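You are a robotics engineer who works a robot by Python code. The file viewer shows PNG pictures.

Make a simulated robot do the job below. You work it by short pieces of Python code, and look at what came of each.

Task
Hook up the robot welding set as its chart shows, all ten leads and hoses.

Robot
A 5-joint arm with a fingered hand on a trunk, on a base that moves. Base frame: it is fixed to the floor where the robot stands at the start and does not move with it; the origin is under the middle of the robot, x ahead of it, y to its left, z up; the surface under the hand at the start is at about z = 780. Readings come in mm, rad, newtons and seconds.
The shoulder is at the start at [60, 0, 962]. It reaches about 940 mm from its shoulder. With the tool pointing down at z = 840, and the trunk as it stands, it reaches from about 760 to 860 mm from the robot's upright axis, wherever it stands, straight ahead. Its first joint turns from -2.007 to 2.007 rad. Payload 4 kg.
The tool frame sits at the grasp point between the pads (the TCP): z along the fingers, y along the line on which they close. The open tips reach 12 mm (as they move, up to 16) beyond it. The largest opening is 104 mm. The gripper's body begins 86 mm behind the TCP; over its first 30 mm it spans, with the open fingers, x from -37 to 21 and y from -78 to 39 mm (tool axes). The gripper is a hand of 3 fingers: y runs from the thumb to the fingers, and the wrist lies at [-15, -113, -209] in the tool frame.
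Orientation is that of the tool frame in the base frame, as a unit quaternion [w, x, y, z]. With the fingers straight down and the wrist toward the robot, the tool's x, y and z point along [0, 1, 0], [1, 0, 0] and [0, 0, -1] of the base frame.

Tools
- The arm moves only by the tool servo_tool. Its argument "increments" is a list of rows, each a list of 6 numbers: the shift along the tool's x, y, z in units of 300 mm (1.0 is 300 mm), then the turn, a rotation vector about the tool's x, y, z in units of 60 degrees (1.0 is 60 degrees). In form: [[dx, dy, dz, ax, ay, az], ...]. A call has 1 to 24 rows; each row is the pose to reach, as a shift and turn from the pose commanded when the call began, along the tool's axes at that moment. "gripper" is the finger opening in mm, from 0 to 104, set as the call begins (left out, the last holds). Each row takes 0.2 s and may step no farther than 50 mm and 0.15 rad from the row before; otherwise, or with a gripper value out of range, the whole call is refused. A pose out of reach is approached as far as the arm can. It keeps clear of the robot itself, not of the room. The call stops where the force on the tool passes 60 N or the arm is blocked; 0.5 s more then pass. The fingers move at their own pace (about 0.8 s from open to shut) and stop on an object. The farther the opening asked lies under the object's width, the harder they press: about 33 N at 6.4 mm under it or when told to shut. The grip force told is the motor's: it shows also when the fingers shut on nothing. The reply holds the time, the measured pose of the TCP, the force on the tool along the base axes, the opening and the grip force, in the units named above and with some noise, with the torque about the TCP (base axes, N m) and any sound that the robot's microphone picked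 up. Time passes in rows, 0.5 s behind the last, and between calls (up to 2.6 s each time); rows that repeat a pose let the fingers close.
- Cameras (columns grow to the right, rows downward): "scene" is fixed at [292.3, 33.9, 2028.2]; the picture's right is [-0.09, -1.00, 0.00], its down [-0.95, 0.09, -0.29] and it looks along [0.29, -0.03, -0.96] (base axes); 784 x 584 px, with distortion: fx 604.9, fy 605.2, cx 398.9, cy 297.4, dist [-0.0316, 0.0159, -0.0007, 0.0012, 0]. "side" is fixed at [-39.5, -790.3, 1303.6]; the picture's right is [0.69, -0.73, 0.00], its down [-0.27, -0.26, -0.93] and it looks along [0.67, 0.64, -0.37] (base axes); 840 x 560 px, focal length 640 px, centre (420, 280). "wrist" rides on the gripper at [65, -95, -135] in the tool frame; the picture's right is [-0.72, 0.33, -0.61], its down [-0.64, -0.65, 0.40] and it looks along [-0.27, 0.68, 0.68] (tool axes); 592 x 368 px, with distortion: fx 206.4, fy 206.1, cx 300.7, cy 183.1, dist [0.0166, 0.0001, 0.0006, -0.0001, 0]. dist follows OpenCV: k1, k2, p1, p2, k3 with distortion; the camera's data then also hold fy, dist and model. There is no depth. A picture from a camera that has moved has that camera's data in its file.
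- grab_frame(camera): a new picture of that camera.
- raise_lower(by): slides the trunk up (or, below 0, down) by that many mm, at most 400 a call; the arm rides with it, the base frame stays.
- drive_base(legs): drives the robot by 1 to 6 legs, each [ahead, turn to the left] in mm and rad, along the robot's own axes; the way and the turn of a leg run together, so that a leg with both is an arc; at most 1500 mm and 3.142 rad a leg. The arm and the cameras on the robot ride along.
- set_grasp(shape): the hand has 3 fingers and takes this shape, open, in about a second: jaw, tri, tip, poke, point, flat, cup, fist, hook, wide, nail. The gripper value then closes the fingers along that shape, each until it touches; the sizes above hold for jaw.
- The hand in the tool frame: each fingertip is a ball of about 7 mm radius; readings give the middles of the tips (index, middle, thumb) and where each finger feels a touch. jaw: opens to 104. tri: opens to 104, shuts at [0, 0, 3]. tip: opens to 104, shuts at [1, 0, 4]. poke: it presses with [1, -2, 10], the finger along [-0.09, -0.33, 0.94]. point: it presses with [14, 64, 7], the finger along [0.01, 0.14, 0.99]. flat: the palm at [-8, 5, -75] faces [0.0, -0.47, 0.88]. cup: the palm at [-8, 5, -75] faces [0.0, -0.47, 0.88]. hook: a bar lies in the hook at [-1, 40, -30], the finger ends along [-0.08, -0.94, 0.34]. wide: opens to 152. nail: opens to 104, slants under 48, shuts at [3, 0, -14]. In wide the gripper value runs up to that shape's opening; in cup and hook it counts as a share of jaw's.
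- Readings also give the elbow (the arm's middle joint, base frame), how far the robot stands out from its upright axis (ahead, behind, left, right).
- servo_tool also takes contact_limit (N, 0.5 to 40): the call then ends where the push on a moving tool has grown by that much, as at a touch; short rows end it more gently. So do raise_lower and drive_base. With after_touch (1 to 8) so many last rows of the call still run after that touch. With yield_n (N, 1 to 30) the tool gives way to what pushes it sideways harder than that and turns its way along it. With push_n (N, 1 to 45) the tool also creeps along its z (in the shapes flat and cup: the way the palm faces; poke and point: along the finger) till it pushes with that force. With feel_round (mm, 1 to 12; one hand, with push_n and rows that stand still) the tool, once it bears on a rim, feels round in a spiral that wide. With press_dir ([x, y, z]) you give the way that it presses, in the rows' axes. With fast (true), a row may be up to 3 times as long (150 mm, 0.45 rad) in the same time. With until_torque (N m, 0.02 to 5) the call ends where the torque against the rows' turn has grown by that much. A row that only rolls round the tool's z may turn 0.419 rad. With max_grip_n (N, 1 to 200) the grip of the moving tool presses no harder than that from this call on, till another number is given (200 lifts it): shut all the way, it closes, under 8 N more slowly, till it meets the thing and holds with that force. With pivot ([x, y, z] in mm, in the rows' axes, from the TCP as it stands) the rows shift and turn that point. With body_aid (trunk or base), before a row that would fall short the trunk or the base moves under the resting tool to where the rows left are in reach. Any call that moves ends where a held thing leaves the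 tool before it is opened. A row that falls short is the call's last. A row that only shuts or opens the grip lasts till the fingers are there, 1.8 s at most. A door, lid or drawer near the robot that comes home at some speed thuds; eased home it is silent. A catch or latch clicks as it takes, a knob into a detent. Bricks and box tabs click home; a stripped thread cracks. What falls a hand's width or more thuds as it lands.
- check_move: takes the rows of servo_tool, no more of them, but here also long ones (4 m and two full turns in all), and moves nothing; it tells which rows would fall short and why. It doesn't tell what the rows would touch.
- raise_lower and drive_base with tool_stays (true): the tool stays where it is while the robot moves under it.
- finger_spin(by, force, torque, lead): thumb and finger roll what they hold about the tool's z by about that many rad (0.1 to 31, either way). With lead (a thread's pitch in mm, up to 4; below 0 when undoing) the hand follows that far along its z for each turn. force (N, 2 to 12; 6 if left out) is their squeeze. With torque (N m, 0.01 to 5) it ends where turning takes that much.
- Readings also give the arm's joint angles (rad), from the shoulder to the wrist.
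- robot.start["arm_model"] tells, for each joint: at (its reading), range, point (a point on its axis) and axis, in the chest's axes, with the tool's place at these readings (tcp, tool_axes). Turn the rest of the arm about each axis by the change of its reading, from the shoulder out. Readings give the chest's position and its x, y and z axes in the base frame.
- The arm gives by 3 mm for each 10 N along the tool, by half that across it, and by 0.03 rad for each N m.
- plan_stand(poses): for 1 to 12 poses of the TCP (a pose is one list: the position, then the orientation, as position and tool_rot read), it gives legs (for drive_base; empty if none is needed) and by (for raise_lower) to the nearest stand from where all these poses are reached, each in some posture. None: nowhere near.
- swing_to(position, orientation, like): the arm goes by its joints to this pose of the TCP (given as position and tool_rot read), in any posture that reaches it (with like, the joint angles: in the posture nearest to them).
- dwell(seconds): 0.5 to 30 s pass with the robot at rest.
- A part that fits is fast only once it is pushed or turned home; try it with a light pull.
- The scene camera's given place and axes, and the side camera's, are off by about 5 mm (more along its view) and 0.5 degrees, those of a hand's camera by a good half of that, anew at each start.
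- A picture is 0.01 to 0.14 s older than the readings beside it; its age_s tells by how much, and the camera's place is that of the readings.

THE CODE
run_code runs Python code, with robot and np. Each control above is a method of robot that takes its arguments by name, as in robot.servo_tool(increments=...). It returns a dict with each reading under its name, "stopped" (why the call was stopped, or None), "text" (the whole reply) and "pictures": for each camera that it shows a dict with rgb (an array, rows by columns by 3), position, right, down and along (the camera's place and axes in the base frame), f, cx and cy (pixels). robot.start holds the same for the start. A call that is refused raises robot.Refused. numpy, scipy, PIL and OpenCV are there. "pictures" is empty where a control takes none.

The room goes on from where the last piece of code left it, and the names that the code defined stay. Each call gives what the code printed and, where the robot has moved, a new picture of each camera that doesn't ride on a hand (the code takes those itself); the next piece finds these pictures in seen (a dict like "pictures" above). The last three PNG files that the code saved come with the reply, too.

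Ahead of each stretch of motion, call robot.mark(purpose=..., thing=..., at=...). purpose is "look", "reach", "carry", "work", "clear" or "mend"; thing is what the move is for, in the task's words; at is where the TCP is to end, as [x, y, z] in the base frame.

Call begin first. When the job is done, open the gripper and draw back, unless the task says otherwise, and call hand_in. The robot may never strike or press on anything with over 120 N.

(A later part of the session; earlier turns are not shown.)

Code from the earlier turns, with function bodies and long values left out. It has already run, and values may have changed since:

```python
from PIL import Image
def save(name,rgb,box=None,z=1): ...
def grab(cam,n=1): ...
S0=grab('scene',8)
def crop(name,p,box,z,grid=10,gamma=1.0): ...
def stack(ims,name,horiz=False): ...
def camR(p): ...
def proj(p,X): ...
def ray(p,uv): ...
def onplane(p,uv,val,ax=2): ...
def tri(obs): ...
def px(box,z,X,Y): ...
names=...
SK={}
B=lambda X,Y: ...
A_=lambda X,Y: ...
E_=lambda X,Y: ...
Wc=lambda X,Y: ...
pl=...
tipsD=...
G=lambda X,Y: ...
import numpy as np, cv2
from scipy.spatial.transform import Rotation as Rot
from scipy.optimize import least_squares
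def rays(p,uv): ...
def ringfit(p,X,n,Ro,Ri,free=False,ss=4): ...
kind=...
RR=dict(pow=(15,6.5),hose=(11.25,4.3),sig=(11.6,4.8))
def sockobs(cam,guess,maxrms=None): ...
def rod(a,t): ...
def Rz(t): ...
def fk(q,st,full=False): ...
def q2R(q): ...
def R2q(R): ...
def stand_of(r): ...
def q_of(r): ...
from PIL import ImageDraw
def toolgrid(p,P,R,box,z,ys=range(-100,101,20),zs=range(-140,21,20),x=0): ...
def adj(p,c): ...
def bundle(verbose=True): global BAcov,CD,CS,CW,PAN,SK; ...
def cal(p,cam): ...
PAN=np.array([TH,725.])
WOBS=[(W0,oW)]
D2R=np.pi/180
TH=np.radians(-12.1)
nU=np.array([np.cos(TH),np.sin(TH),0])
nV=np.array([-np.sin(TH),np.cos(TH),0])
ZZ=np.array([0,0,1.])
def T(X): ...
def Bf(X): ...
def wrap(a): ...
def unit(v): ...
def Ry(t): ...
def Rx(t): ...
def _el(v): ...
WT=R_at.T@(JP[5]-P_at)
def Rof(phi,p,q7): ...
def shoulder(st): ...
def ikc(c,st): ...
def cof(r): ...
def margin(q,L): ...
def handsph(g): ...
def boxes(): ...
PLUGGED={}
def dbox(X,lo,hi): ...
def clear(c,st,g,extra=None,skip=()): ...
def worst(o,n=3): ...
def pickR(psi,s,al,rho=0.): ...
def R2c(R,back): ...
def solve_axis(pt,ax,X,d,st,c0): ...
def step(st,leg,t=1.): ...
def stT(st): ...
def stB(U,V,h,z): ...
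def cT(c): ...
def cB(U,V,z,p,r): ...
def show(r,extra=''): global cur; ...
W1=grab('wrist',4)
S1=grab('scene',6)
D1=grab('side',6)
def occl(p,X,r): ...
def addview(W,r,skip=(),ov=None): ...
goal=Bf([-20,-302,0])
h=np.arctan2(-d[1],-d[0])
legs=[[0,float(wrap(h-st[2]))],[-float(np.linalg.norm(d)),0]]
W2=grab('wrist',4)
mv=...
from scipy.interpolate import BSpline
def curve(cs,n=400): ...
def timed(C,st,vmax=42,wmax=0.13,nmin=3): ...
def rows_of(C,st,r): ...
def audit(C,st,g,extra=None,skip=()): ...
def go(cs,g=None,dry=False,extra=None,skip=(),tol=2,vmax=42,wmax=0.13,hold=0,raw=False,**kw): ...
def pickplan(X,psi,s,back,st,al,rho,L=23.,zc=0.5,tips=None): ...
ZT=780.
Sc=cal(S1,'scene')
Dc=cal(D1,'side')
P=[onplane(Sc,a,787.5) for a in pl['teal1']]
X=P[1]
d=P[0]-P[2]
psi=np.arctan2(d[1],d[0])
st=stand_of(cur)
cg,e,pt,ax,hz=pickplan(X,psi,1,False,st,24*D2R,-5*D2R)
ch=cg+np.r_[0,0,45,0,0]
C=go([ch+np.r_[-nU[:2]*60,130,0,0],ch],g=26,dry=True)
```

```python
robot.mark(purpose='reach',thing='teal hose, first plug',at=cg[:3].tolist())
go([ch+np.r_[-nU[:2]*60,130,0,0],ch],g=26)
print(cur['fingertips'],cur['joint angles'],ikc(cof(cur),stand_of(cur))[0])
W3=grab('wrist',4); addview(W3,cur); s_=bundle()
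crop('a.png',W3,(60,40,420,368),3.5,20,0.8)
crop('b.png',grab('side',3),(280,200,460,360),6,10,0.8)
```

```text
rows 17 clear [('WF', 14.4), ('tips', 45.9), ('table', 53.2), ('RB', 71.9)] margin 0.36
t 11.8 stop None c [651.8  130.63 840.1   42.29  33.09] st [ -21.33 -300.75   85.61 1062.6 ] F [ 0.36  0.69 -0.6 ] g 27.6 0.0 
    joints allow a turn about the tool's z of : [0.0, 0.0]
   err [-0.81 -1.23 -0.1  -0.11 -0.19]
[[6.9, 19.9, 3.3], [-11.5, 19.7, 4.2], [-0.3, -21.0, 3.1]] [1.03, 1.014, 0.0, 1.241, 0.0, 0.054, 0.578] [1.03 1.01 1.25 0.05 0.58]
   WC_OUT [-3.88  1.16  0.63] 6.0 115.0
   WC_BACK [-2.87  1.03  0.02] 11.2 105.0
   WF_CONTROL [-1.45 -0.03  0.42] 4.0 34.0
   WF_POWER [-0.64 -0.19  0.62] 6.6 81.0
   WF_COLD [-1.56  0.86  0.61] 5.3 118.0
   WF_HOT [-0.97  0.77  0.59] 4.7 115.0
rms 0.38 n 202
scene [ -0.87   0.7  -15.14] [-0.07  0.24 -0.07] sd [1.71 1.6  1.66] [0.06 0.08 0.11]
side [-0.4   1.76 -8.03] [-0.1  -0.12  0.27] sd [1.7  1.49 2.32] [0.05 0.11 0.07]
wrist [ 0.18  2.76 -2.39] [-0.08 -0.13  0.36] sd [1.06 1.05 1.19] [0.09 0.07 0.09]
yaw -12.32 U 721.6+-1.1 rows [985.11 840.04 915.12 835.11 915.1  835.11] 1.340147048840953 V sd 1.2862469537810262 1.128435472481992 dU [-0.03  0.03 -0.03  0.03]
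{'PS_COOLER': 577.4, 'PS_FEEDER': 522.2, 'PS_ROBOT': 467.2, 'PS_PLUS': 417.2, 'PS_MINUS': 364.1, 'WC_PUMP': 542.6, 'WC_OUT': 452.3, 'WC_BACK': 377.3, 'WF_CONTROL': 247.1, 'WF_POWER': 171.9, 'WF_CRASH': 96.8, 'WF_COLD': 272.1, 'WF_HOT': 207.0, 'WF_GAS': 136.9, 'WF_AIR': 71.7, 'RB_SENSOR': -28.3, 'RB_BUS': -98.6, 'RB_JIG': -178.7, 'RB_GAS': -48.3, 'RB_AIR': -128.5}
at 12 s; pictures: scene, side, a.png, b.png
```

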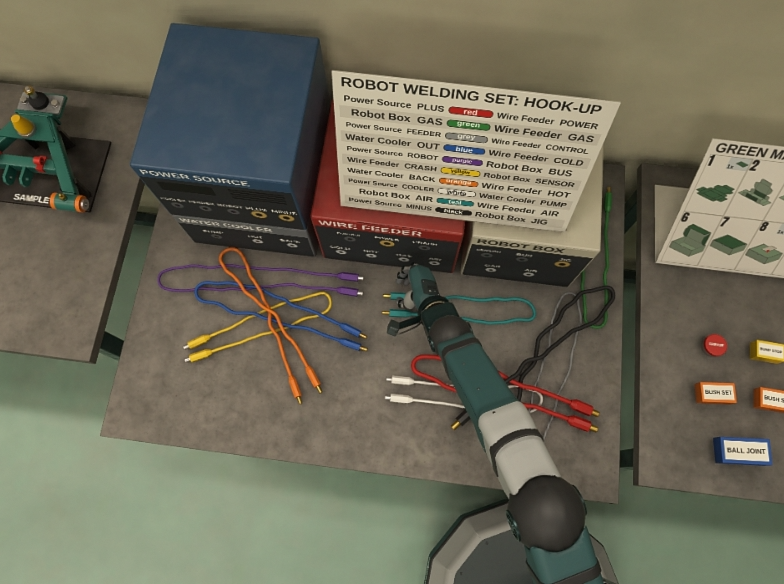

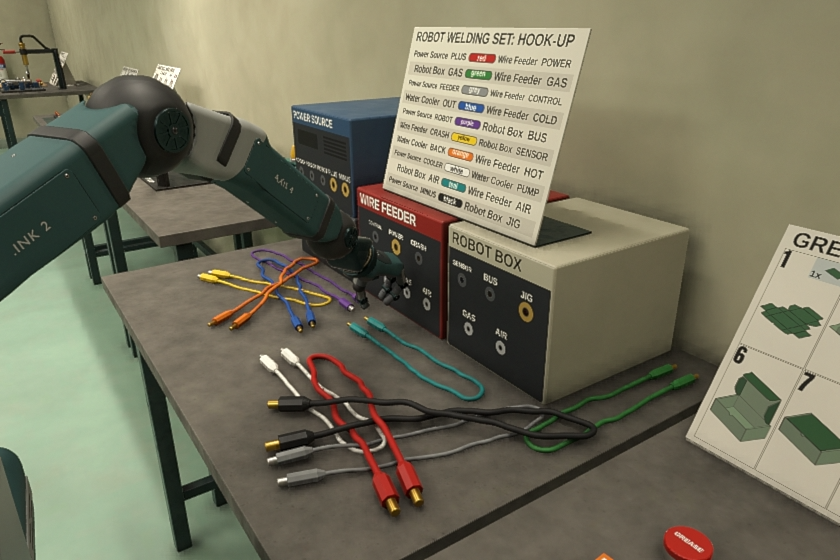

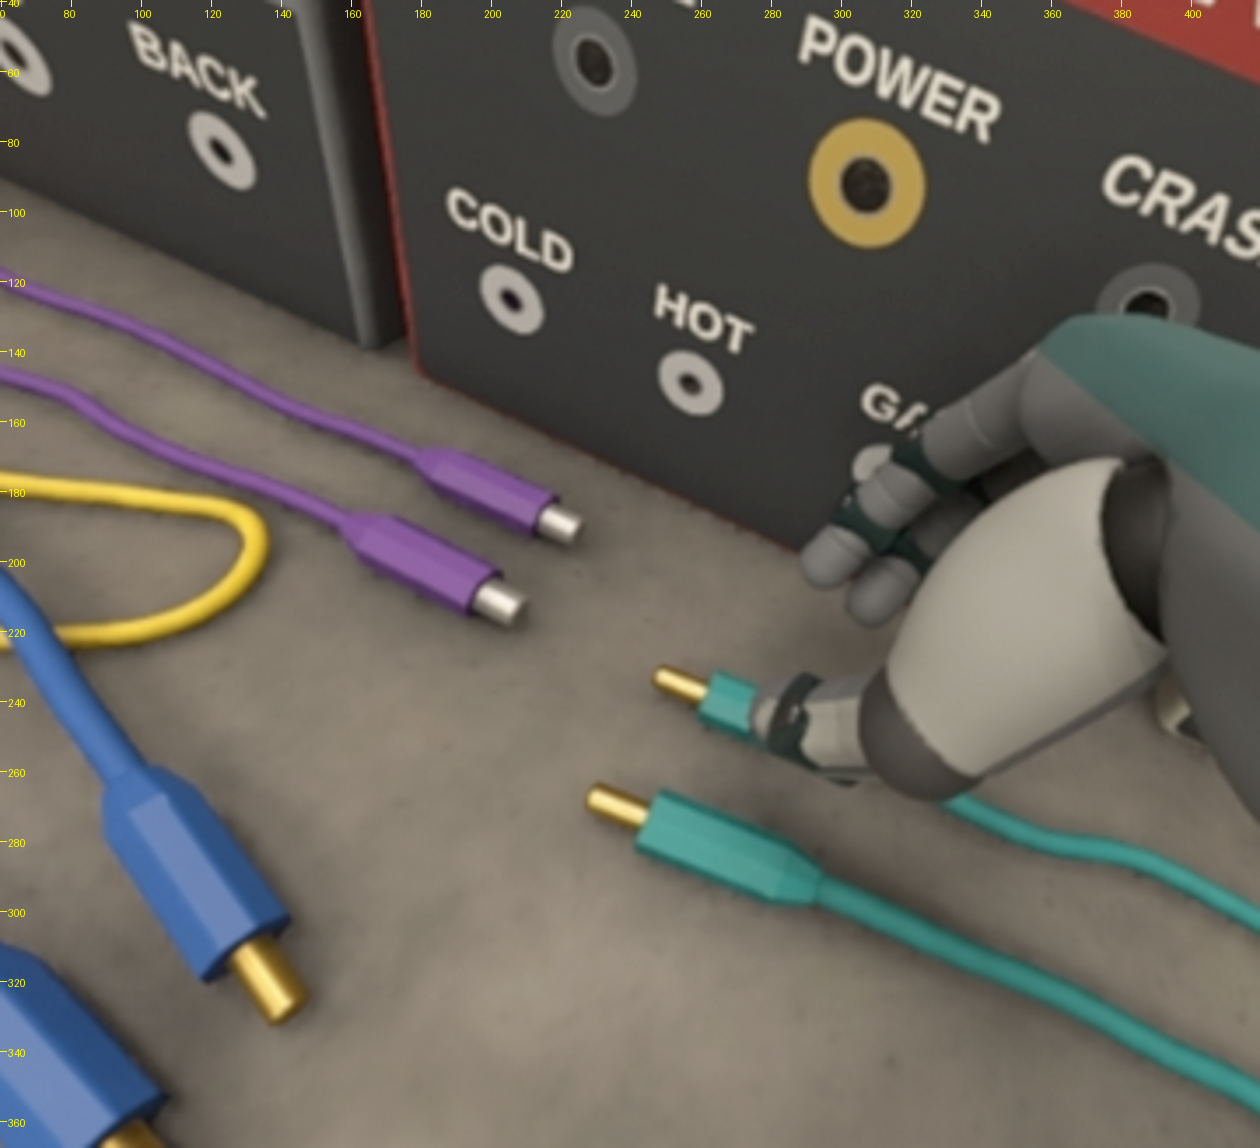

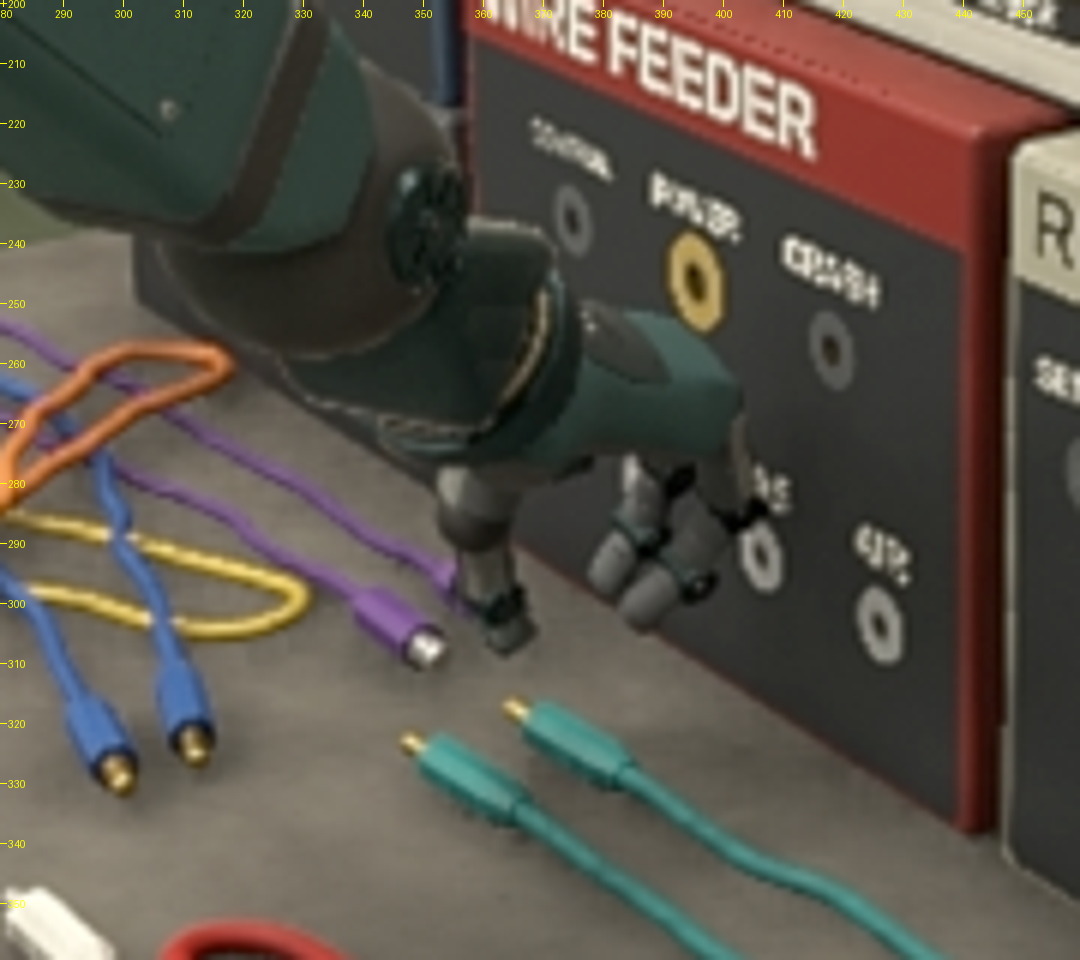

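```python
pf=r'''
from scipy.ndimage import map_coordinates
from scipy.spatial import ConvexHull
DIM=dict(hose=[7.5,36,10,4.5,3,16],sig=[8.5,36,10,4,4.5,11],pow=[10,36,10,5.5,5,18])  # apothem, body, taper, end radius, pin radius, pin length
LK=dict(teal='hose',green='hose',blue='hose',orange='hose',purple='sig',yellow='sig',white='sig',grey='sig',red='pow',black='pow')
def dirof(az,el): return np.array([np.cos(el)*np.cos(az),np.cos(el)*np.sin(az),np.sin(el)])
def plugv(x,dim):
    X=x[:3]; d=dirof(x[3],x[4]); u=unit(np.cross(ZZ,d)); w=np.cross(d,u); a,lb,lt,rt,rp,lp=dim
    an=x[5]+np.pi/8+np.arange(8)*np.pi/4; o=np.outer(np.cos(an),u)+np.outer(np.sin(an),w); R=a/np.cos(np.pi/8)
    bn=np.arange(16)*np.pi/8; c=np.outer(np.cos(bn),u)+np.outer(np.sin(bn),w)
    return np.vstack([X+o*R,X-d*lb+o*R,X-d*(lb+lt)+o*rt,X+c*rp,X+d*(lp-.5)+c*rp])
def hidden(p,X,r):
    if r is None: return np.zeros(len(X),bool)
    S=handsph(r['gripper_width']); S[:3,:3]=r['fingertips']; R=q2R(r['tool_rot']); C=np.array(r['position'])+S[:,:3]@R.T; rad=S[:,3]+1.5
    pts=fk(q_of(r),stand_of(r),True)[2]; t=np.linspace(0,1,12)[:,None]
    C=np.vstack([C,pts[3]*(1-t)+pts[2]*t,pts[2]*(1-t)+pts[1]*t]); rad=np.r_[rad,np.full(12,52),np.full(12,60)]
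    o=np.asarray(p['position'],float); d=X-o; L=np.linalg.norm(d,axis=1); d=d/L[:,None]
    t=d@(C-o).T; dist=np.sqrt(np.maximum(((C-o)**2).sum(1)[None]-t*t,0))
    return np.any((dist<rad[None])&(t>30)&(t<L[:,None]+3),axis=1)
def edgesamp(p,V,r,rng,thr=6):
    U=proj(p,V); out=[]; hb=ConvexHull(U[:24]); hp=ConvexHull(U[24:]); img=p['_f']
    front=(np.asarray(p['position'])-V[:8].mean(0))@(V[40:].mean(0)-V[:8].mean(0))>0
    for h,off,other in((hb,0,hp),(hp,24,hb)):
        vs=h.vertices+off
        for i,j in zip(vs,np.roll(vs,-1)):
            if 16<=i<24 and 16<=j<24: continue
            if 24<=i<40 and 24<=j<40: continue
            e=U[j]-U[i]; L=np.linalg.norm(e)
            if L<0.15: continue
            n=np.array([e[1],-e[0]])/L; k=max(1,int(L/1.0))
            for t in (np.arange(k)+.5)/k:
                u=U[i]+e*t; ins=(other.equations[:,:2]@u+other.equations[:,2]).max()
                if ins<0.7 and not(off==24 and front and ins<-0.7): continue
                out.append((i,j,t,n[0],n[1],u[0],u[1],np.sqrt(L/k)))
    if not out: return np.zeros((0,8))
    o=np.array(out); I,J=o[:,0].astype(int),o[:,1].astype(int); X=V[I]*(1-o[:,2:3])+V[J]*o[:,2:3]
    H,W=img.shape[:2]; o=o[~hidden(p,X,r)&(o[:,5]>3)&(o[:,5]<W-4)&(o[:,6]>3)&(o[:,6]<H-4)]
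    if not len(o): return o
    s=np.arange(-rng-.5,rng+.51,.125); xs=o[:,5,None]+o[:,3,None]*s; ys=o[:,6,None]+o[:,4,None]*s
    pr=np.stack([map_coordinates(img[...,k],[ys,xs],order=3,prefilter=False) for k in range(3)],-1)
    g=np.linalg.norm(pr[:,8:]-pr[:,:-8],axis=2); s=s[4:-4]; k=(g*np.exp(-.5*(s/rng)**2)).argmax(1)
    gm=g[np.arange(len(o)),k]
    for it in range(4):
        k=np.where(g[np.arange(len(o)),np.minimum(k+1,len(s)-1)]>g[np.arange(len(o)),k],np.minimum(k+1,len(s)-1),k); k=np.where(g[np.arange(len(o)),np.maximum(k-1,0)]>g[np.arange(len(o)),k],np.maximum(k-1,0),k)
    o[:,5]+=o[:,3]*s[k]; o[:,6]+=o[:,4]*s[k]; o[:,7]*=np.minimum(1,gm/20)
    return o[(gm>thr)&(k>0)&(k<len(s)-1)]
def prep(p):
    if '_f' not in p:
        a=p['rgb'].astype(np.float32); y=a.mean(2); p['_f']=np.stack([y*0.7,(a[...,0]-a[...,1])*1.0,(y-a[...,2])*1.3],-1)
    return p
def plugfit(views,x0,dim,sig=(5,5,5,.1,.1,.2),freedim=False,rngs=(4,3,2,1.5,1.5,1.2),quiet=False,prior=None):
    x0=np.array(x0,float); dim=np.array(dim,float); x=np.r_[x0,dim] if freedim else x0.copy(); sig=np.array(sig,float)
    for p,r in views: prep(p)
    for rg in rngs:
        V=plugv(x[:6],x[6:] if freedim else dim); E=[]
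        for p,r in views:
            sc=p['f']/np.linalg.norm(x[:3]-p['position']); E.append(edgesamp(p,V,r,max(1.0,rg*min(sc,1.3))))
        def res(y):
            V=plugv(y[:6],y[6:] if freedim else dim); o=[]
            for (p,r),e in zip(views,E):
                if not len(e): continue
                U=proj(p,V); u=U[e[:,0].astype(int)]*(1-e[:,2:3])+U[e[:,1].astype(int)]*e[:,2:3]
                o.append(((u-e[:,5:7])*e[:,3:5]).sum(1)*e[:,7]/0.3)
            o.append((y[:6]-x0)/sig if prior is None else prior(y))
            if freedim: o.append((y[6:]-dim)/1.5)
            return np.concatenate(o)
        s=least_squares(res,x,loss='cauchy',f_scale=1.5,x_scale='jac'); x=s.x
    sd=np.sqrt(np.diag(np.linalg.pinv(s.jac.T@s.jac)))
    if not quiet: print('  fit face',T(x[:3]),'az %.1f el %.1f roll %.0f'%(np.degrees(wrap(x[3]-TH)),np.degrees(x[4]),np.degrees(x[5])),'n',[len(e) for e in E],'med %.2f'%np.median(np.abs(s.fun)),'sd',sd[:3],np.degrees(sd[3:5]),x[6:] if freedim else '')
    return x
def overlay(p,xs,dims,half=45,size=420,ctr=None,marks=(),gamma=.8):
    ctr=xs[0][:3]-dirof(*xs[0][3:5])*12 if ctr is None else ctr
    u=proj(p,ctr)[0]; h=int(max(12,half*p['f']/np.linalg.norm(ctr-p['position']))); u=np.round(u).astype(int)
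    box=(u[0]-h,u[1]-h,u[0]+h,u[1]+h); z=size/(2*h); im=crop(None,p,box,z,10 if h<45 else 20,gamma); d=ImageDraw.Draw(im)
    f=lambda U:[((a-box[0]+.5)*z,(b-box[1]+.5)*z) for a,b in U]
    for x,dim in zip(xs,dims):
        U=proj(p,plugv(x,dim))
        for S in(U[:24],U[24:]):
            v=f(S[ConvexHull(S).vertices]); d.line(v+v[:1],fill=(255,0,255),width=1)
    for m in marks:
        a,b=f(proj(p,m))[0]; d.line([a-4,b,a+4,b],fill=(0,255,0)); d.line([a,b-4,a,b+4],fill=(0,255,0))
    return im
def x_from(p,uv,z):
    P=[onplane(p,a,z) for a in uv]; d=P[0]-P[2]; return np.r_[P[1],np.arctan2(d[1],d[0]),0,0]
'''
exec(pf)
Sc=cal(S1,'scene'); Dc=cal(D1,'side'); Wk=cal(W3,'wrist'); PL={}; ims=[]
for n in('teal2','teal1','blue1','purple2','purple1'):
    k=LK[n[:-1]]; x=plugfit([(Wk,cur),(Dc,None),(Sc,None)],x_from(Sc,pl[n],788),DIM[k],freedim=True); PL[n]=x[:6]
    if n in('teal1','blue1','purple2'): ims.append([overlay(p,[x[:6]],[x[6:]],size=360) for p in(Wk,Dc,Sc)])
def grid(ims,name):
    W=max(sum(i.width for i in r) for r in ims); H=sum(max(i.height for i in r) for r in ims); o=Image.new('RGB',(W,H)); y=0
    for r in ims:
        x=0
        for i in r: o.paste(i,(x,y)); x+=i.width
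        y+=max(i.height for i in r)
    o.save(name)
grid(ims,'a.png')
for n in('black1','black2','grey1','orange1'):
    k=LK[n[:-1]]; x=plugfit([(Dc,None),(Sc,None)],x_from(Sc,pl[n],789),DIM[k],freedim=True); PL[n]=x[:6]
```

```text
fit face [614.66 151.99 788.28] az 94.4 el 1.0 roll 2 n [154, 52, 59] med 0.56 sd [0.1  0.1  0.24] [0.27 0.64] [ 6.87 35.77  9.9   4.11  1.7  15.53]
  fit face [652.51 154.61 788.43] az 95.3 el 2.1 roll 3 n [89, 52, 59] med 0.35 sd [0.15 0.11 0.25] [0.37 0.61] [ 7.07 35.72  9.87  4.1   1.74 15.41]
  fit face [560.39 209.18 787.16] az -109.2 el -2.0 roll -4 n [179, 35, 32] med 0.30 sd [0.1  0.18 0.47] [0.06 1.  ] [ 7.36 35.99 10.06  4.86  1.97 14.93]
  fit face [651.07 227.81 789.2 ] az -95.9 el 4.9 roll -4 n [110, 28, 43] med 0.49 sd [0.33 0.48 0.47] [0.8  1.42] [ 7.09 33.74  9.95  5.41  2.13 12.27]
  fit face [684.79 232.86 790.03] az -94.0 el 5.2 roll -6 n [94, 36, 55] med 0.51 sd [0.28 0.49 0.31] [0.66 0.9 ] [ 7.06 34.44  9.82  3.7   2.26 14.09]
  fit face [402.12 -17.75 792.67] az 138.0 el -1.6 roll 5 n [85, 71] med 0.38 sd [0.17 0.21 0.15] [0.33 0.41] [10.32 35.89 10.26  6.08  2.54 18.41]
  fit face [ 362.59 -106.36  791.7 ] az 165.1 el -3.2 roll -5 n [101, 55] med 0.38 sd [0.25 0.31 0.24] [0.61 0.52] [10.3  35.16  9.91  5.37  5.38 17.86]
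  fit face [ 348.51 -130.74  791.1 ] az 163.2 el -4.0 roll -2 n [100, 62] med 0.34 sd [0.22 0.16 0.12] [0.39 0.36] [ 5.62 36.34  9.68  2.73  1.92 11.9 ]
  fit face [415.47 329.63 783.95] az -158.0 el -5.7 roll 28 n [51, 24] med 0.33 sd [0.44 0.55 0.4 ] [0.97 0.81] [ 5.87 36.55 10.13  5.4   2.11 12.14]
at 12 s; pictures: a.png
```

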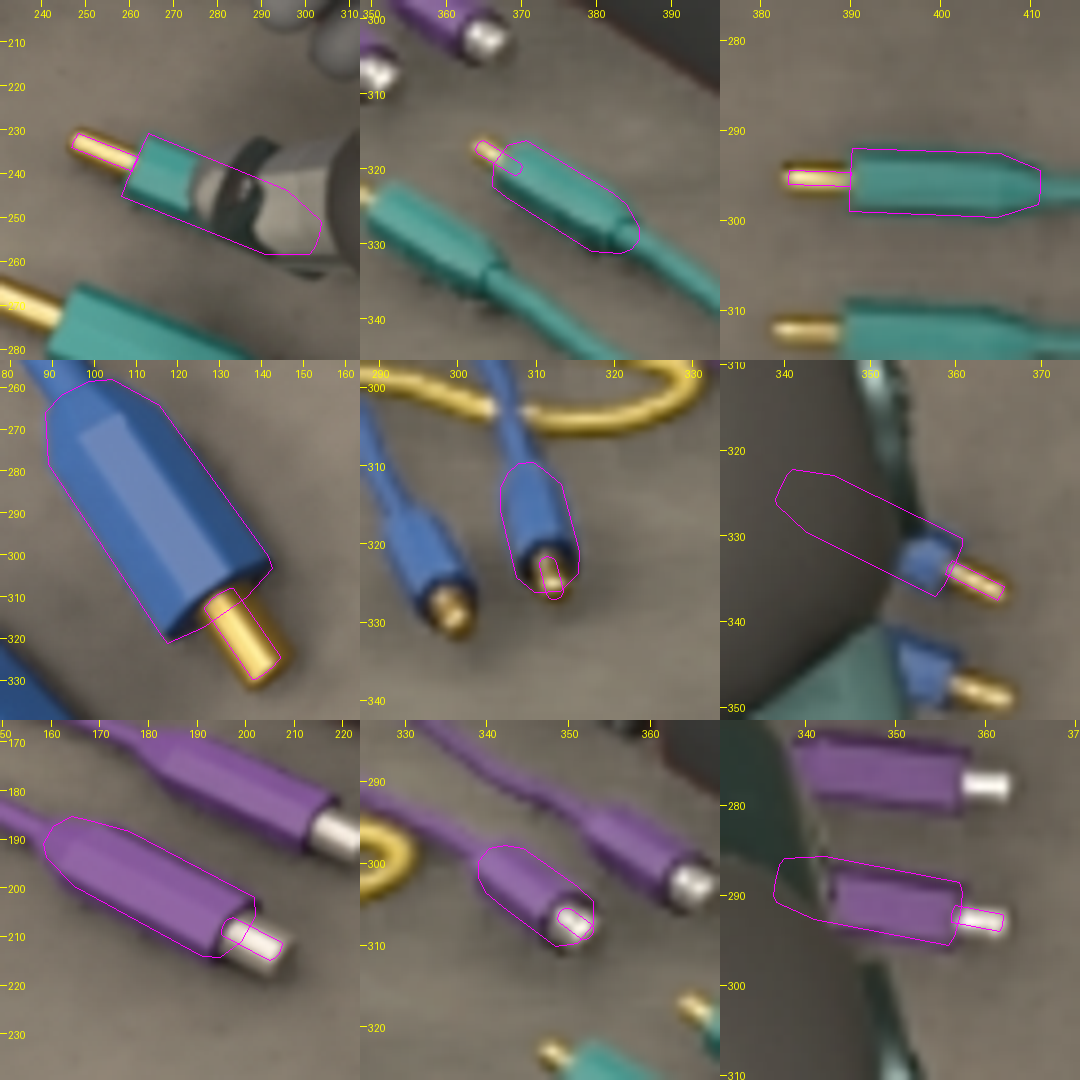

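```python
pf2=pf.replace("""    s=np.arange(-rng-.5,rng+.51,.125);""","""    s=np.arange(-rng-1.5,rng+1.26,.125);""")
a=pf2.index("    g=np.linalg.norm(pr[:,8:]"); b=pf2.index("def prep(p):")
pf2=pf2[:a]+r'''    bg=pr[:,-4:].mean(1,keepdims=True); Dd=np.linalg.norm(pr-bg,axis=2); ok=np.zeros(len(o),bool)
    for m in range(len(o)):
        Dm=Dd[m]; ks=np.nonzero(Dm[10:-4]>thr)[0]
        if not len(ks): continue
        k=ks[-1]+10
        if k>=len(s)-6: continue
        lvl=max(0.5*Dm[max(0,k-10):k+1].max(),thr*0.7); ks=np.nonzero(Dm[:-4]>lvl)[0]; k=ks[-1]
        sk=s[k]+.125*(Dm[k]-lvl)/max(Dm[k]-Dm[k+1],1e-6)
        if abs(sk)>rng+.3: continue
        ok[m]=True; o[m,5:7]+=o[m,3:5]*sk; o[m,7]*=min(1,lvl/16)
    return o[ok]
'''+pf2[b:]
pf2=pf2.replace("thr=6","thr=13").replace("order=3,prefilter=False","order=1").replace("y*0.7,(a[...,0]-a[...,1])*1.0,(y-a[...,2])*1.3","y*0.6,(a[...,0]-a[...,1])*1.0,(y-a[...,2])*1.3")
exec(pf2)
DIM=dict(hose=[7.4,36,10,4.5,3,15],sig=[8.3,36,10,4,4.5,11],pow=[10.2,36,10,5.5,5.5,18])
Sc=cal(S0,'scene'); Dc=cal(D1,'side'); Wk=cal(W3,'wrist'); ims=[]
for n in('teal2','teal1','blue1','purple2','purple1'):
    k=LK[n[:-1]]; x=plugfit([(Wk,cur),(Dc,None),(Sc,None)],x_from(Sc,pl[n],788),DIM[k],freedim=True); PL[n]=x[:6]
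    if n in('teal1','blue1','purple2'): ims.append([overlay(p,[x[:6]],[x[6:]],size=330) for p in(Wk,Dc,Sc)])
grid(ims,'a.png')
for n in('black1','black2','grey1','orange1','white1','yellow2'):
    k=LK[n[:-1]]; x=plugfit([(Dc,None),(Sc,None)],x_from(Sc,pl[n],789),DIM[k],freedim=True); PL[n]=x[:6]
```

```text
fit face [614.8  152.39 787.73] az 93.8 el -0.7 roll 12 n [153, 49, 63] med 0.44 sd [0.09 0.12 0.22] [0.23 0.53] [ 7.95 36.   10.24  5.29  3.8  15.95]
  fit face [652.82 154.98 787.8 ] az 93.5 el -0.9 roll 5 n [96, 50, 65] med 0.28 sd [0.13 0.16 0.21] [0.3  0.48] [ 8.13 38.19 10.23  5.16  3.93 16.06]
  fit face [560.68 209.19 787.63] az -108.9 el -0.1 roll -2 n [190, 41, 62] med 0.30 sd [0.09 0.15 0.31] [0.05 0.86] [ 7.86 36.23 10.27  5.46  3.59 16.74]
  fit face [650.38 226.16 789.4 ] az -93.2 el 1.2 roll -6 n [116, 32, 57] med 0.31 sd [0.31 0.23 0.5 ] [0.57 1.04] [ 8.34 35.17 10.34  5.03  4.41 10.35]
  fit face [684.57 229.77 789.42] az -90.5 el 0.4 roll -2 n [105, 34, 57] med 0.25 sd [0.33 0.27 0.41] [0.64 0.86] [ 8.39 35.15 10.34  5.05  4.34 10.38]
  fit face [403.05 -19.11 790.19] az 136.4 el -0.1 roll -6 n [47, 32] med 0.42 sd [0.31 0.31 0.19] [1.07 0.57] [15.96 29.52 10.18 12.48  6.35 20.24]
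  fit face [ 362.17 -106.72  790.93] az 162.1 el -0.1 roll 8 n [102, 51] med 0.58 sd [0.23 0.17 0.13] [0.37 0.34] [12.32 36.55 10.7   7.65  6.51 18.76]
  fit face [ 348.73 -130.04  787.77] az 162.3 el -1.7 roll 89 n [61, 28] med 0.26 sd [0.65 0.3  0.31] [1.4  0.86] [24.83 35.96  9.96 28.46  4.25 11.9 ]
  fit face [413.34 316.97 788.27] az -150.5 el -0.8 roll 19 n [60, 65] med 0.34 sd [0.44 0.19 0.18] [0.31 0.48] [ 8.57 36.01 10.31  6.42  4.48 15.23]
  fit face [472.25 128.91 788.91] az 91.9 el 0.9 roll -5 n [50, 62] med 0.43 sd [0.19 0.32 0.31] [0.4  0.79] [ 7.68 36.64  9.82  3.61  2.24 12.15]
  fit face [463.67 556.18 789.36] az 116.5 el -1.0 roll -5 n [43, 63] med 0.27 sd [0.19 0.34 0.31] [0.49 1.04] [ 9.5  36.89 10.44  6.35  2.72 11.71]
at 12 s; pictures: a.png
```

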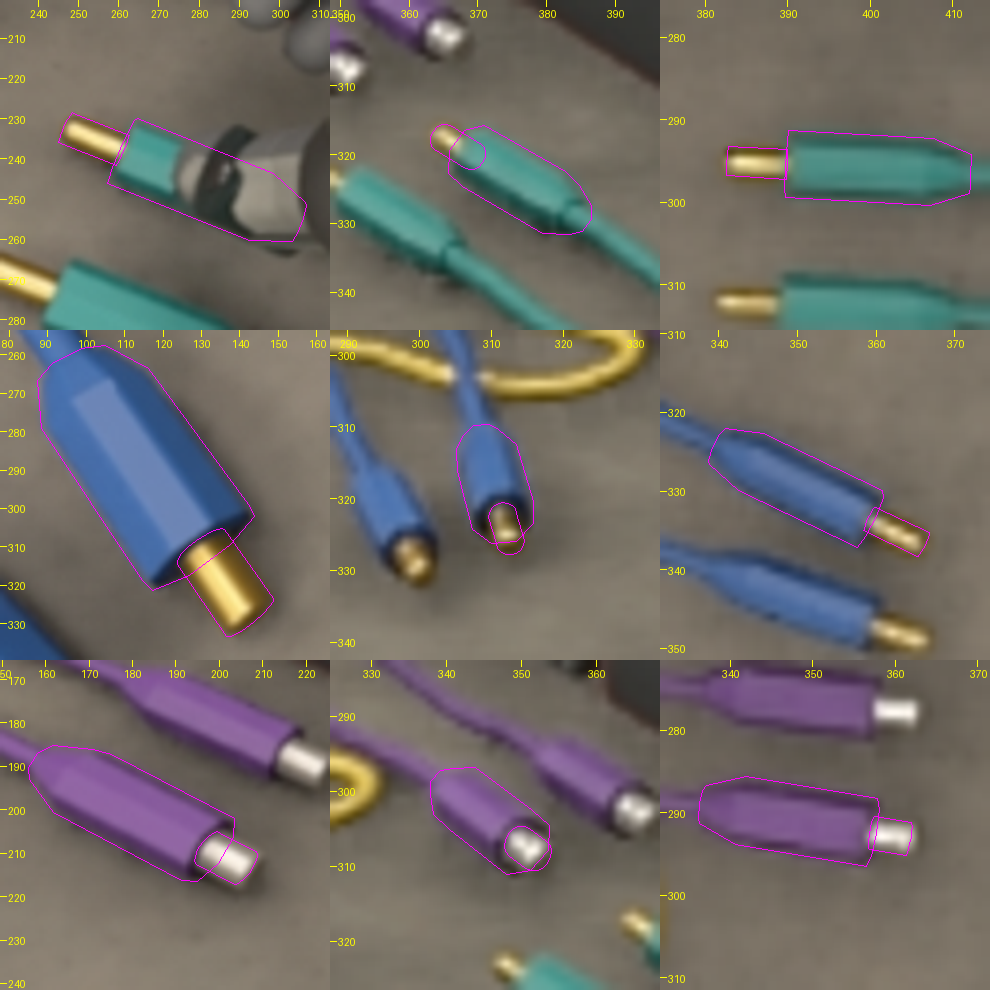

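```python
pf2=pf2.replace("o[m,5:7]+=o[m,3:5]*sk;","o[m,5:7]+=o[m,3:5]*(sk-0.3);"); exec(pf2)
DIM=dict(hose=[7.5,35.3,10,4.7,3.1,15.5],sig=[8.3,35,10,4.6,4.4,10.5],pow=[10.7,35,10,6.3,5.7,18])
TIPS=[[6.7,14.5,3.5],[-11.4,14.5,4.2],[-0.2,-14.5,3.1]]
x=PL['teal1']; st=stand_of(cur); ZT=780.2
cg,e,pt,ax,hz=pickplan(x[:3],x[3],1,False,st,24*D2R,-5*D2R,L=23,zc=0.2,tips=TIPS); print(cT(cg),np.degrees(e),pt,ax,hz)
go([cg],contact_limit=3)
print(cur['text'])
```

```text
[653.92 131.78 794.58  42.4   33.28] -2.961453919916096 [18.48 -0.27 15.65] [0.91 0.   0.41] [15.17  7.2  10.21]
rows 4 clear [('tips', 0.2), ('table', 7.5), ('WF', 12.8), ('RB', 71.1)] margin 0.78
t 14.3 stop None c [655.52 132.35 795.    42.5   33.37] st [ -21.51 -300.89   85.73 1062.7 ] F [-0.37  1.25  2.4 ] g 27.9 0.1 
    touch : [None, [-14.9, 18.7, 11.0], None]
    joints allow a turn about the tool's z of : [0.0, 0.0]
   err [1.6  0.57 0.42 0.1  0.09]
t: 14.3
position: [668.7, -8.0, 795.0]
tool_rot: [-0.098, 0.752, 0.624, 0.187]
ft_force: [-0.1, 1.3, 2.4]
wrist_torque: [-0.08, -0.03, 0.01]
gripper_width: 27.9
finger_force: 0.1
shape: jaw
fingertips: [[6.9, 19.9, 3.3], [-11.5, 19.7, 4.2], [-0.3, -21.0, 3.1]]
touch: [-, [-14.9, 18.7, 11.0], -]
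joint angles: [1.03, 1.114, 0.0, 1.189, 0.0, 0.01, 0.581]
elbow: [241.9, -150.6, 1180.6]
joints allow a turn about the tool's z of: [0.0, 0.0]
trunk travel left (down, up): [-575.0, 415.0]
robot x, y, heading: [-83.4, -291.3, 1.285]
stands out: [503.0, 286.0, 326.0, 701.0]
chest position: [-84.1, -289.7, 1062.7]
chest axes: [[0.2832, 0.9591, 0.0001], [-0.9591, 0.2832, -0.0001], [-0.0001, 0.0, 1.0]]
at 14 s; pictures: scene, side
```

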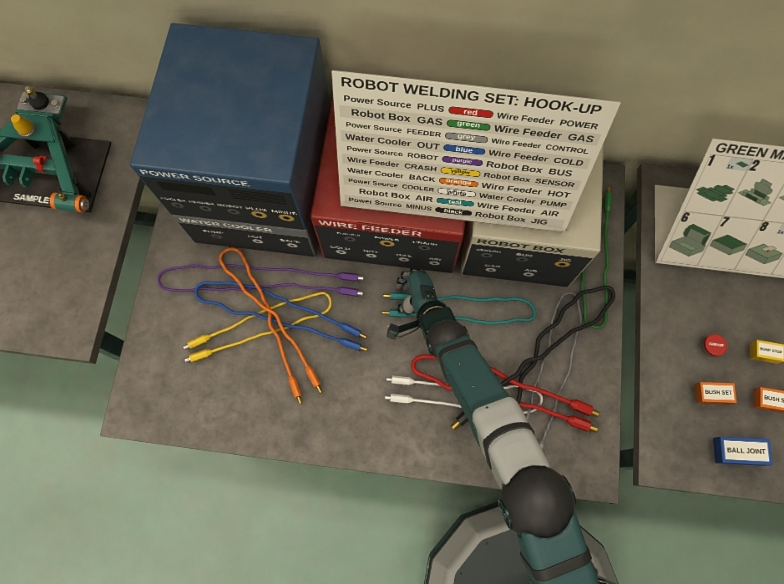

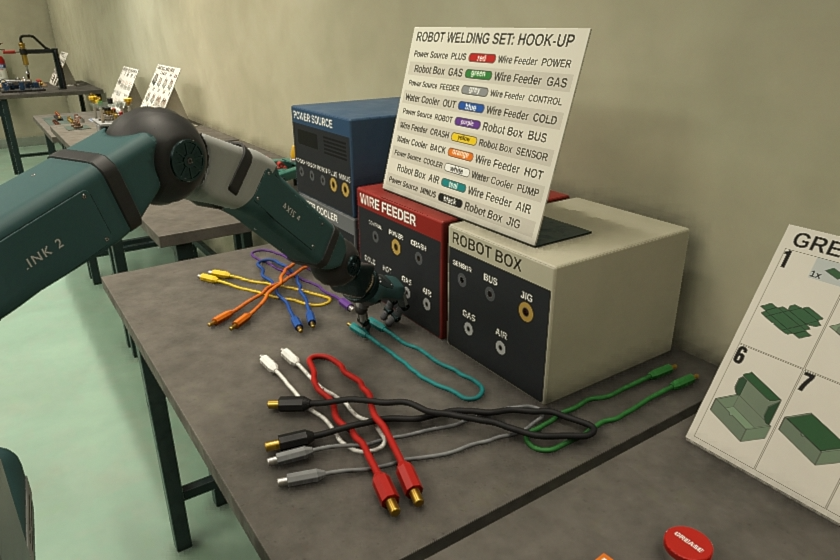

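```python
print('touch z',(np.array(cur['position'])+q2R(cur['tool_rot'])@np.array(cur['touch'][1])))
robot.mark(purpose='carry',thing='teal hose to Robot Box AIR',at=(SK['RB_AIR']-nU*24).tolist())
show(robot.servo_tool(increments=[[0]*6],gripper=0,max_grip_n=25)); print(cur['fingertips'])
def inhand(k,pt,ax,cams=('wrist',),n=3,sig=(2,2,2,.08,.08,.3),name='a.png',marks=(),roll=None):
    P=np.array(cur['position']); R=q2R(cur['tool_rot']); d=R@ax; X=P+R@pt
    u=unit(np.cross(ZZ,d)); w=np.cross(d,u); y=R[:,1]
    x0=np.r_[X,np.arctan2(d[1],d[0]),np.arcsin(d[2]),np.arctan2(y@w,y@u)]
    vs=[(cal(grab(c,n),c),cur) for c in cams]
    x=plugfit(vs,x0,DIM[k],sig=sig)
    pt2=R.T@(x[:3]-P); ax2=R.T@dirof(x[3],x[4]); print('  in hand',pt2,np.round(ax2,3).tolist(),'was',pt,np.round(ax,3).tolist())
    if name: grid([[overlay(p,[x],[DIM[k]],size=400,ctr=x[:3],marks=marks) for p,_ in vs]],name)
    return pt2,ax2,x,vs
_=inhand('hose',pt,ax,('wrist','side','scene'))
```

```text
touch z [686.45 -21.02 780.57]
t 15.6 stop None c [654.91 131.4  795.6   42.27  33.27] st [ -21.58 -301.01   85.61 1062.6 ] F [-0.06 -0.22  3.7 ] g 9.8 23.4 
    mean force : [0.74, -0.12, 3.34]
    touch : [[5.2, 3.7, 6.3], [-12.8, 8.0, 5.2], [0.3, -7.8, 4.5]]
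    joints allow a turn about the tool's z of : [0.0, 0.0]
[[7.5, 6.6, 3.9], [-10.7, 12.3, 3.7], [1.2, -13.6, 2.4]]
  fit face [651.82 155.45 788.2 ] az 95.2 el 0.3 roll 174 n [73, 16, 38] med 0.63 sd [0.27 0.1  0.38] [0.58 0.73] 
  in hand [19.08 -3.5  16.32] [0.915, -0.08, 0.395] was [18.48 -0.27 15.65] [0.914, 0.0, 0.407]
at 16 s; pictures: scene, side, a.png
```

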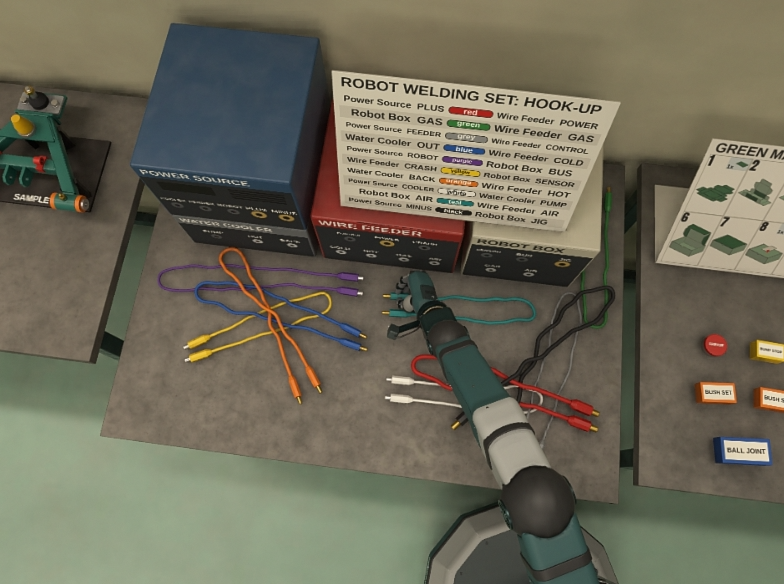

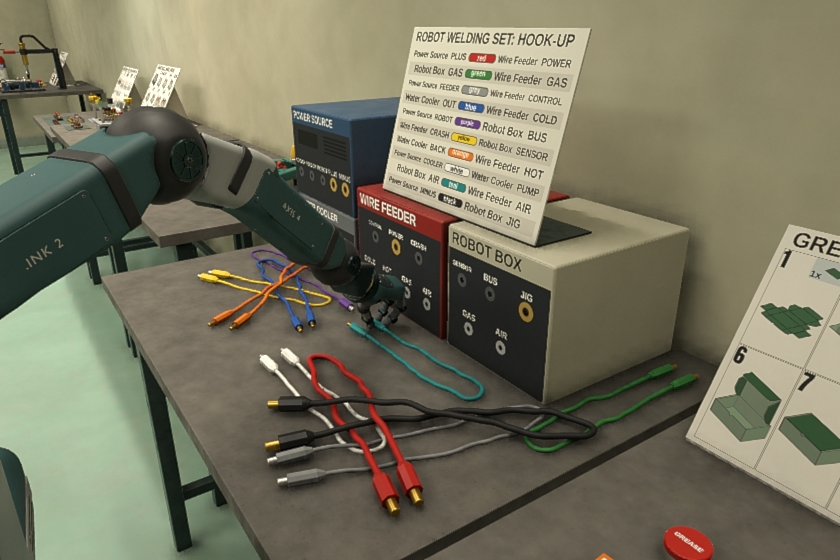

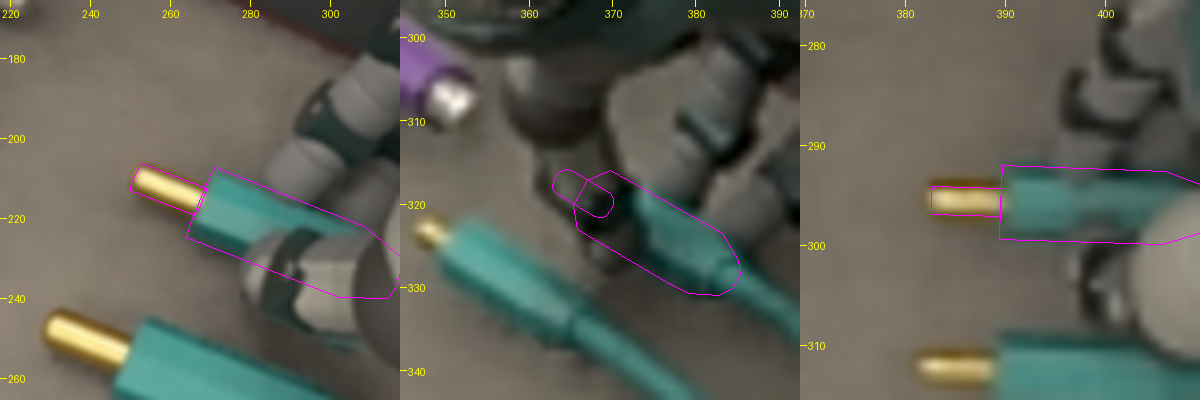

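```python
pt,ax=_[0],_[1]
def nP(): return np.array([np.cos(PAN[0]),np.sin(PAN[0]),0])
def plugsph(pt,ax,k):
    d=DIM[k]; return np.array([np.r_[pt+ax*(d[5]-d[4]),d[4]]]+[np.r_[pt-ax*l,d[0]] for l in(8,22,36)])
def atsock(name,gap,pt,ax,k,st,c0=None,off=(0,0)):
    """config with the pin's tip gap mm before the socket"""
    n=nP(); X=SK[name]-n*(gap+DIM[k][5])+nV*off[0]+ZZ*off[1]
    if c0 is None: c0=np.r_[X-n*20,1.2,np.sign(ax[0])*np.pi/2]
    c,e=solve_axis(pt,ax,X,n,st,c0); assert e<0.05,e
    return c
st=stand_of(cur); c0=cof(cur)
ci=atsock('RB_AIR',-15.5,pt,ax,'hose',st); print(cT(ci),ikc(ci,st)[0],ikc(ci,st)[2],worst(clear(ci,st,12)[0]))
cp=atsock('RB_AIR',14,pt,ax,'hose',st)
w1=c0+np.r_[-nU*5+ZZ*70,0,0]; w2=0.5*(c0+cp)+np.r_[-nU*40+ZZ*70,0,0]; w3=cp+np.r_[-nU*30+ZZ*25,0,0]
C=go([w1,w2,w3,cp],extra=plugsph(pt,ax,'hose'),dry=True,vmax=30,wmax=.11,tol=-1)
print([round(ikc(c,st)[2]) for c in C])
```

```text
[ 696.93 -137.36  839.54   74.38  114.93] [1.39 1.01 1.1  0.75 2.01] 630.1035585191484 [('RB', 6.1), ('chart', 23.3), ('tips', 37.4)]
rows 21 clear [('table', 11.6), ('tips', 11.8), ('RB', 13.8), ('WF', 17.2)] margin 0.57
[612, 606, 597, 589, 583, 576, 571, 566, 562, 559, 557, 555, 555, 556, 558, 560, 565, 572, 584, 596, 601]
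at 16 s; pictures: none, as the robot has not moved
```

```python
go([w1,w2,w3,cp],extra=plugsph(pt,ax,'hose'),vmax=30,wmax=.11,tol=-1)
print(cur['fingertips'])
W4=grab('wrist',4); addview(W4,cur); s_=bundle()
crop('b.png',W4,(60,40,420,368),3,20,0.8)
_=inhand('hose',pt,ax,('wrist','side','scene'),marks=[SK['RB_AIR']])
```

```text
rows 21 clear [('table', 11.6), ('tips', 11.8), ('RB', 13.8), ('WF', 17.2)] margin 0.57
t 16.8 stop stopped in row 4: the held thing left the tool; the commanded pose is now the measured one c [653.7  127.97 826.4   43.74  35.23] st [ -20.63 -300.19   85.61 1061.4 ] F [0.81 0.99 0.3 ] g 0.1 9.3 
    joints allow a turn about the tool's z of : [0.0, 0.0]
    stopped in row 4 : the held thing left the tool; the commanded pose is now the measured one
   err [-13.74 265.23 -13.13 -30.63 -80.  ]
[[5.9, 3.9, 3.8], [-11.0, 3.2, 4.0], [-0.3, -8.5, 2.7]]
   WC_OUT [-0.86  0.35  0.64] 6.2 116.0
   WC_BACK [-0.57  0.35  0.62] 6.2 119.0
   WF_POWER [0.18 0.24 0.56] 5.1 81.0
   WF_COLD [-0.05  0.39  0.6 ] 5.3 119.0
   WF_HOT [0.01 0.4  0.59] 4.8 118.0
rms 0.38 n 218
scene [ -0.75   0.56 -15.43] [-0.07  0.24 -0.04] sd [1.68 1.59 1.56] [0.06 0.08 0.1 ]
side [-0.65  1.59 -8.22] [-0.1  -0.09  0.28] sd [1.65 1.42 2.26] [0.05 0.1  0.07]
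wrist [ 0.45  2.81 -2.48] [-0.08 -0.13  0.38] sd [1.03 1.   1.13] [0.09 0.06 0.08]
yaw -12.35 U 721.8+-1.1 rows [985.27 840.17 915.28 835.26 915.27 835.26] 1.2204004673689282 V sd 1.2189963891687665 1.113834440913472 dU [-0.03  0.04 -0.03  0.02]
{'PS_COOLER': 577.7, 'PS_FEEDER': 522.5, 'PS_ROBOT': 467.5, 'PS_PLUS': 417.5, 'PS_MINUS': 364.3, 'WC_PUMP': 542.9, 'WC_OUT': 452.6, 'WC_BACK': 377.5, 'WF_CONTROL': 247.3, 'WF_POWER': 172.1, 'WF_CRASH': 97.0, 'WF_COLD': 272.4, 'WF_HOT': 207.2, 'WF_GAS': 137.1, 'WF_AIR': 72.0, 'RB_SENSOR': -28.1, 'RB_BUS': -98.4, 'RB_JIG': -178.5, 'RB_GAS': -48.2, 'RB_AIR': -128.3}
  fit face [644.17 152.32 823.02] az 79.2 el -7.7 roll 152 n [39, 13, 18] med 1.18 sd [0.52 0.57 0.48] [0.63 0.86] 
  in hand [ 20.78 -10.18  12.63] [0.829, 0.158, 0.537] was [19.08 -3.5  16.32] [0.915, -0.08, 0.395]
at 17 s; pictures: scene, side, b.png, a.png
```

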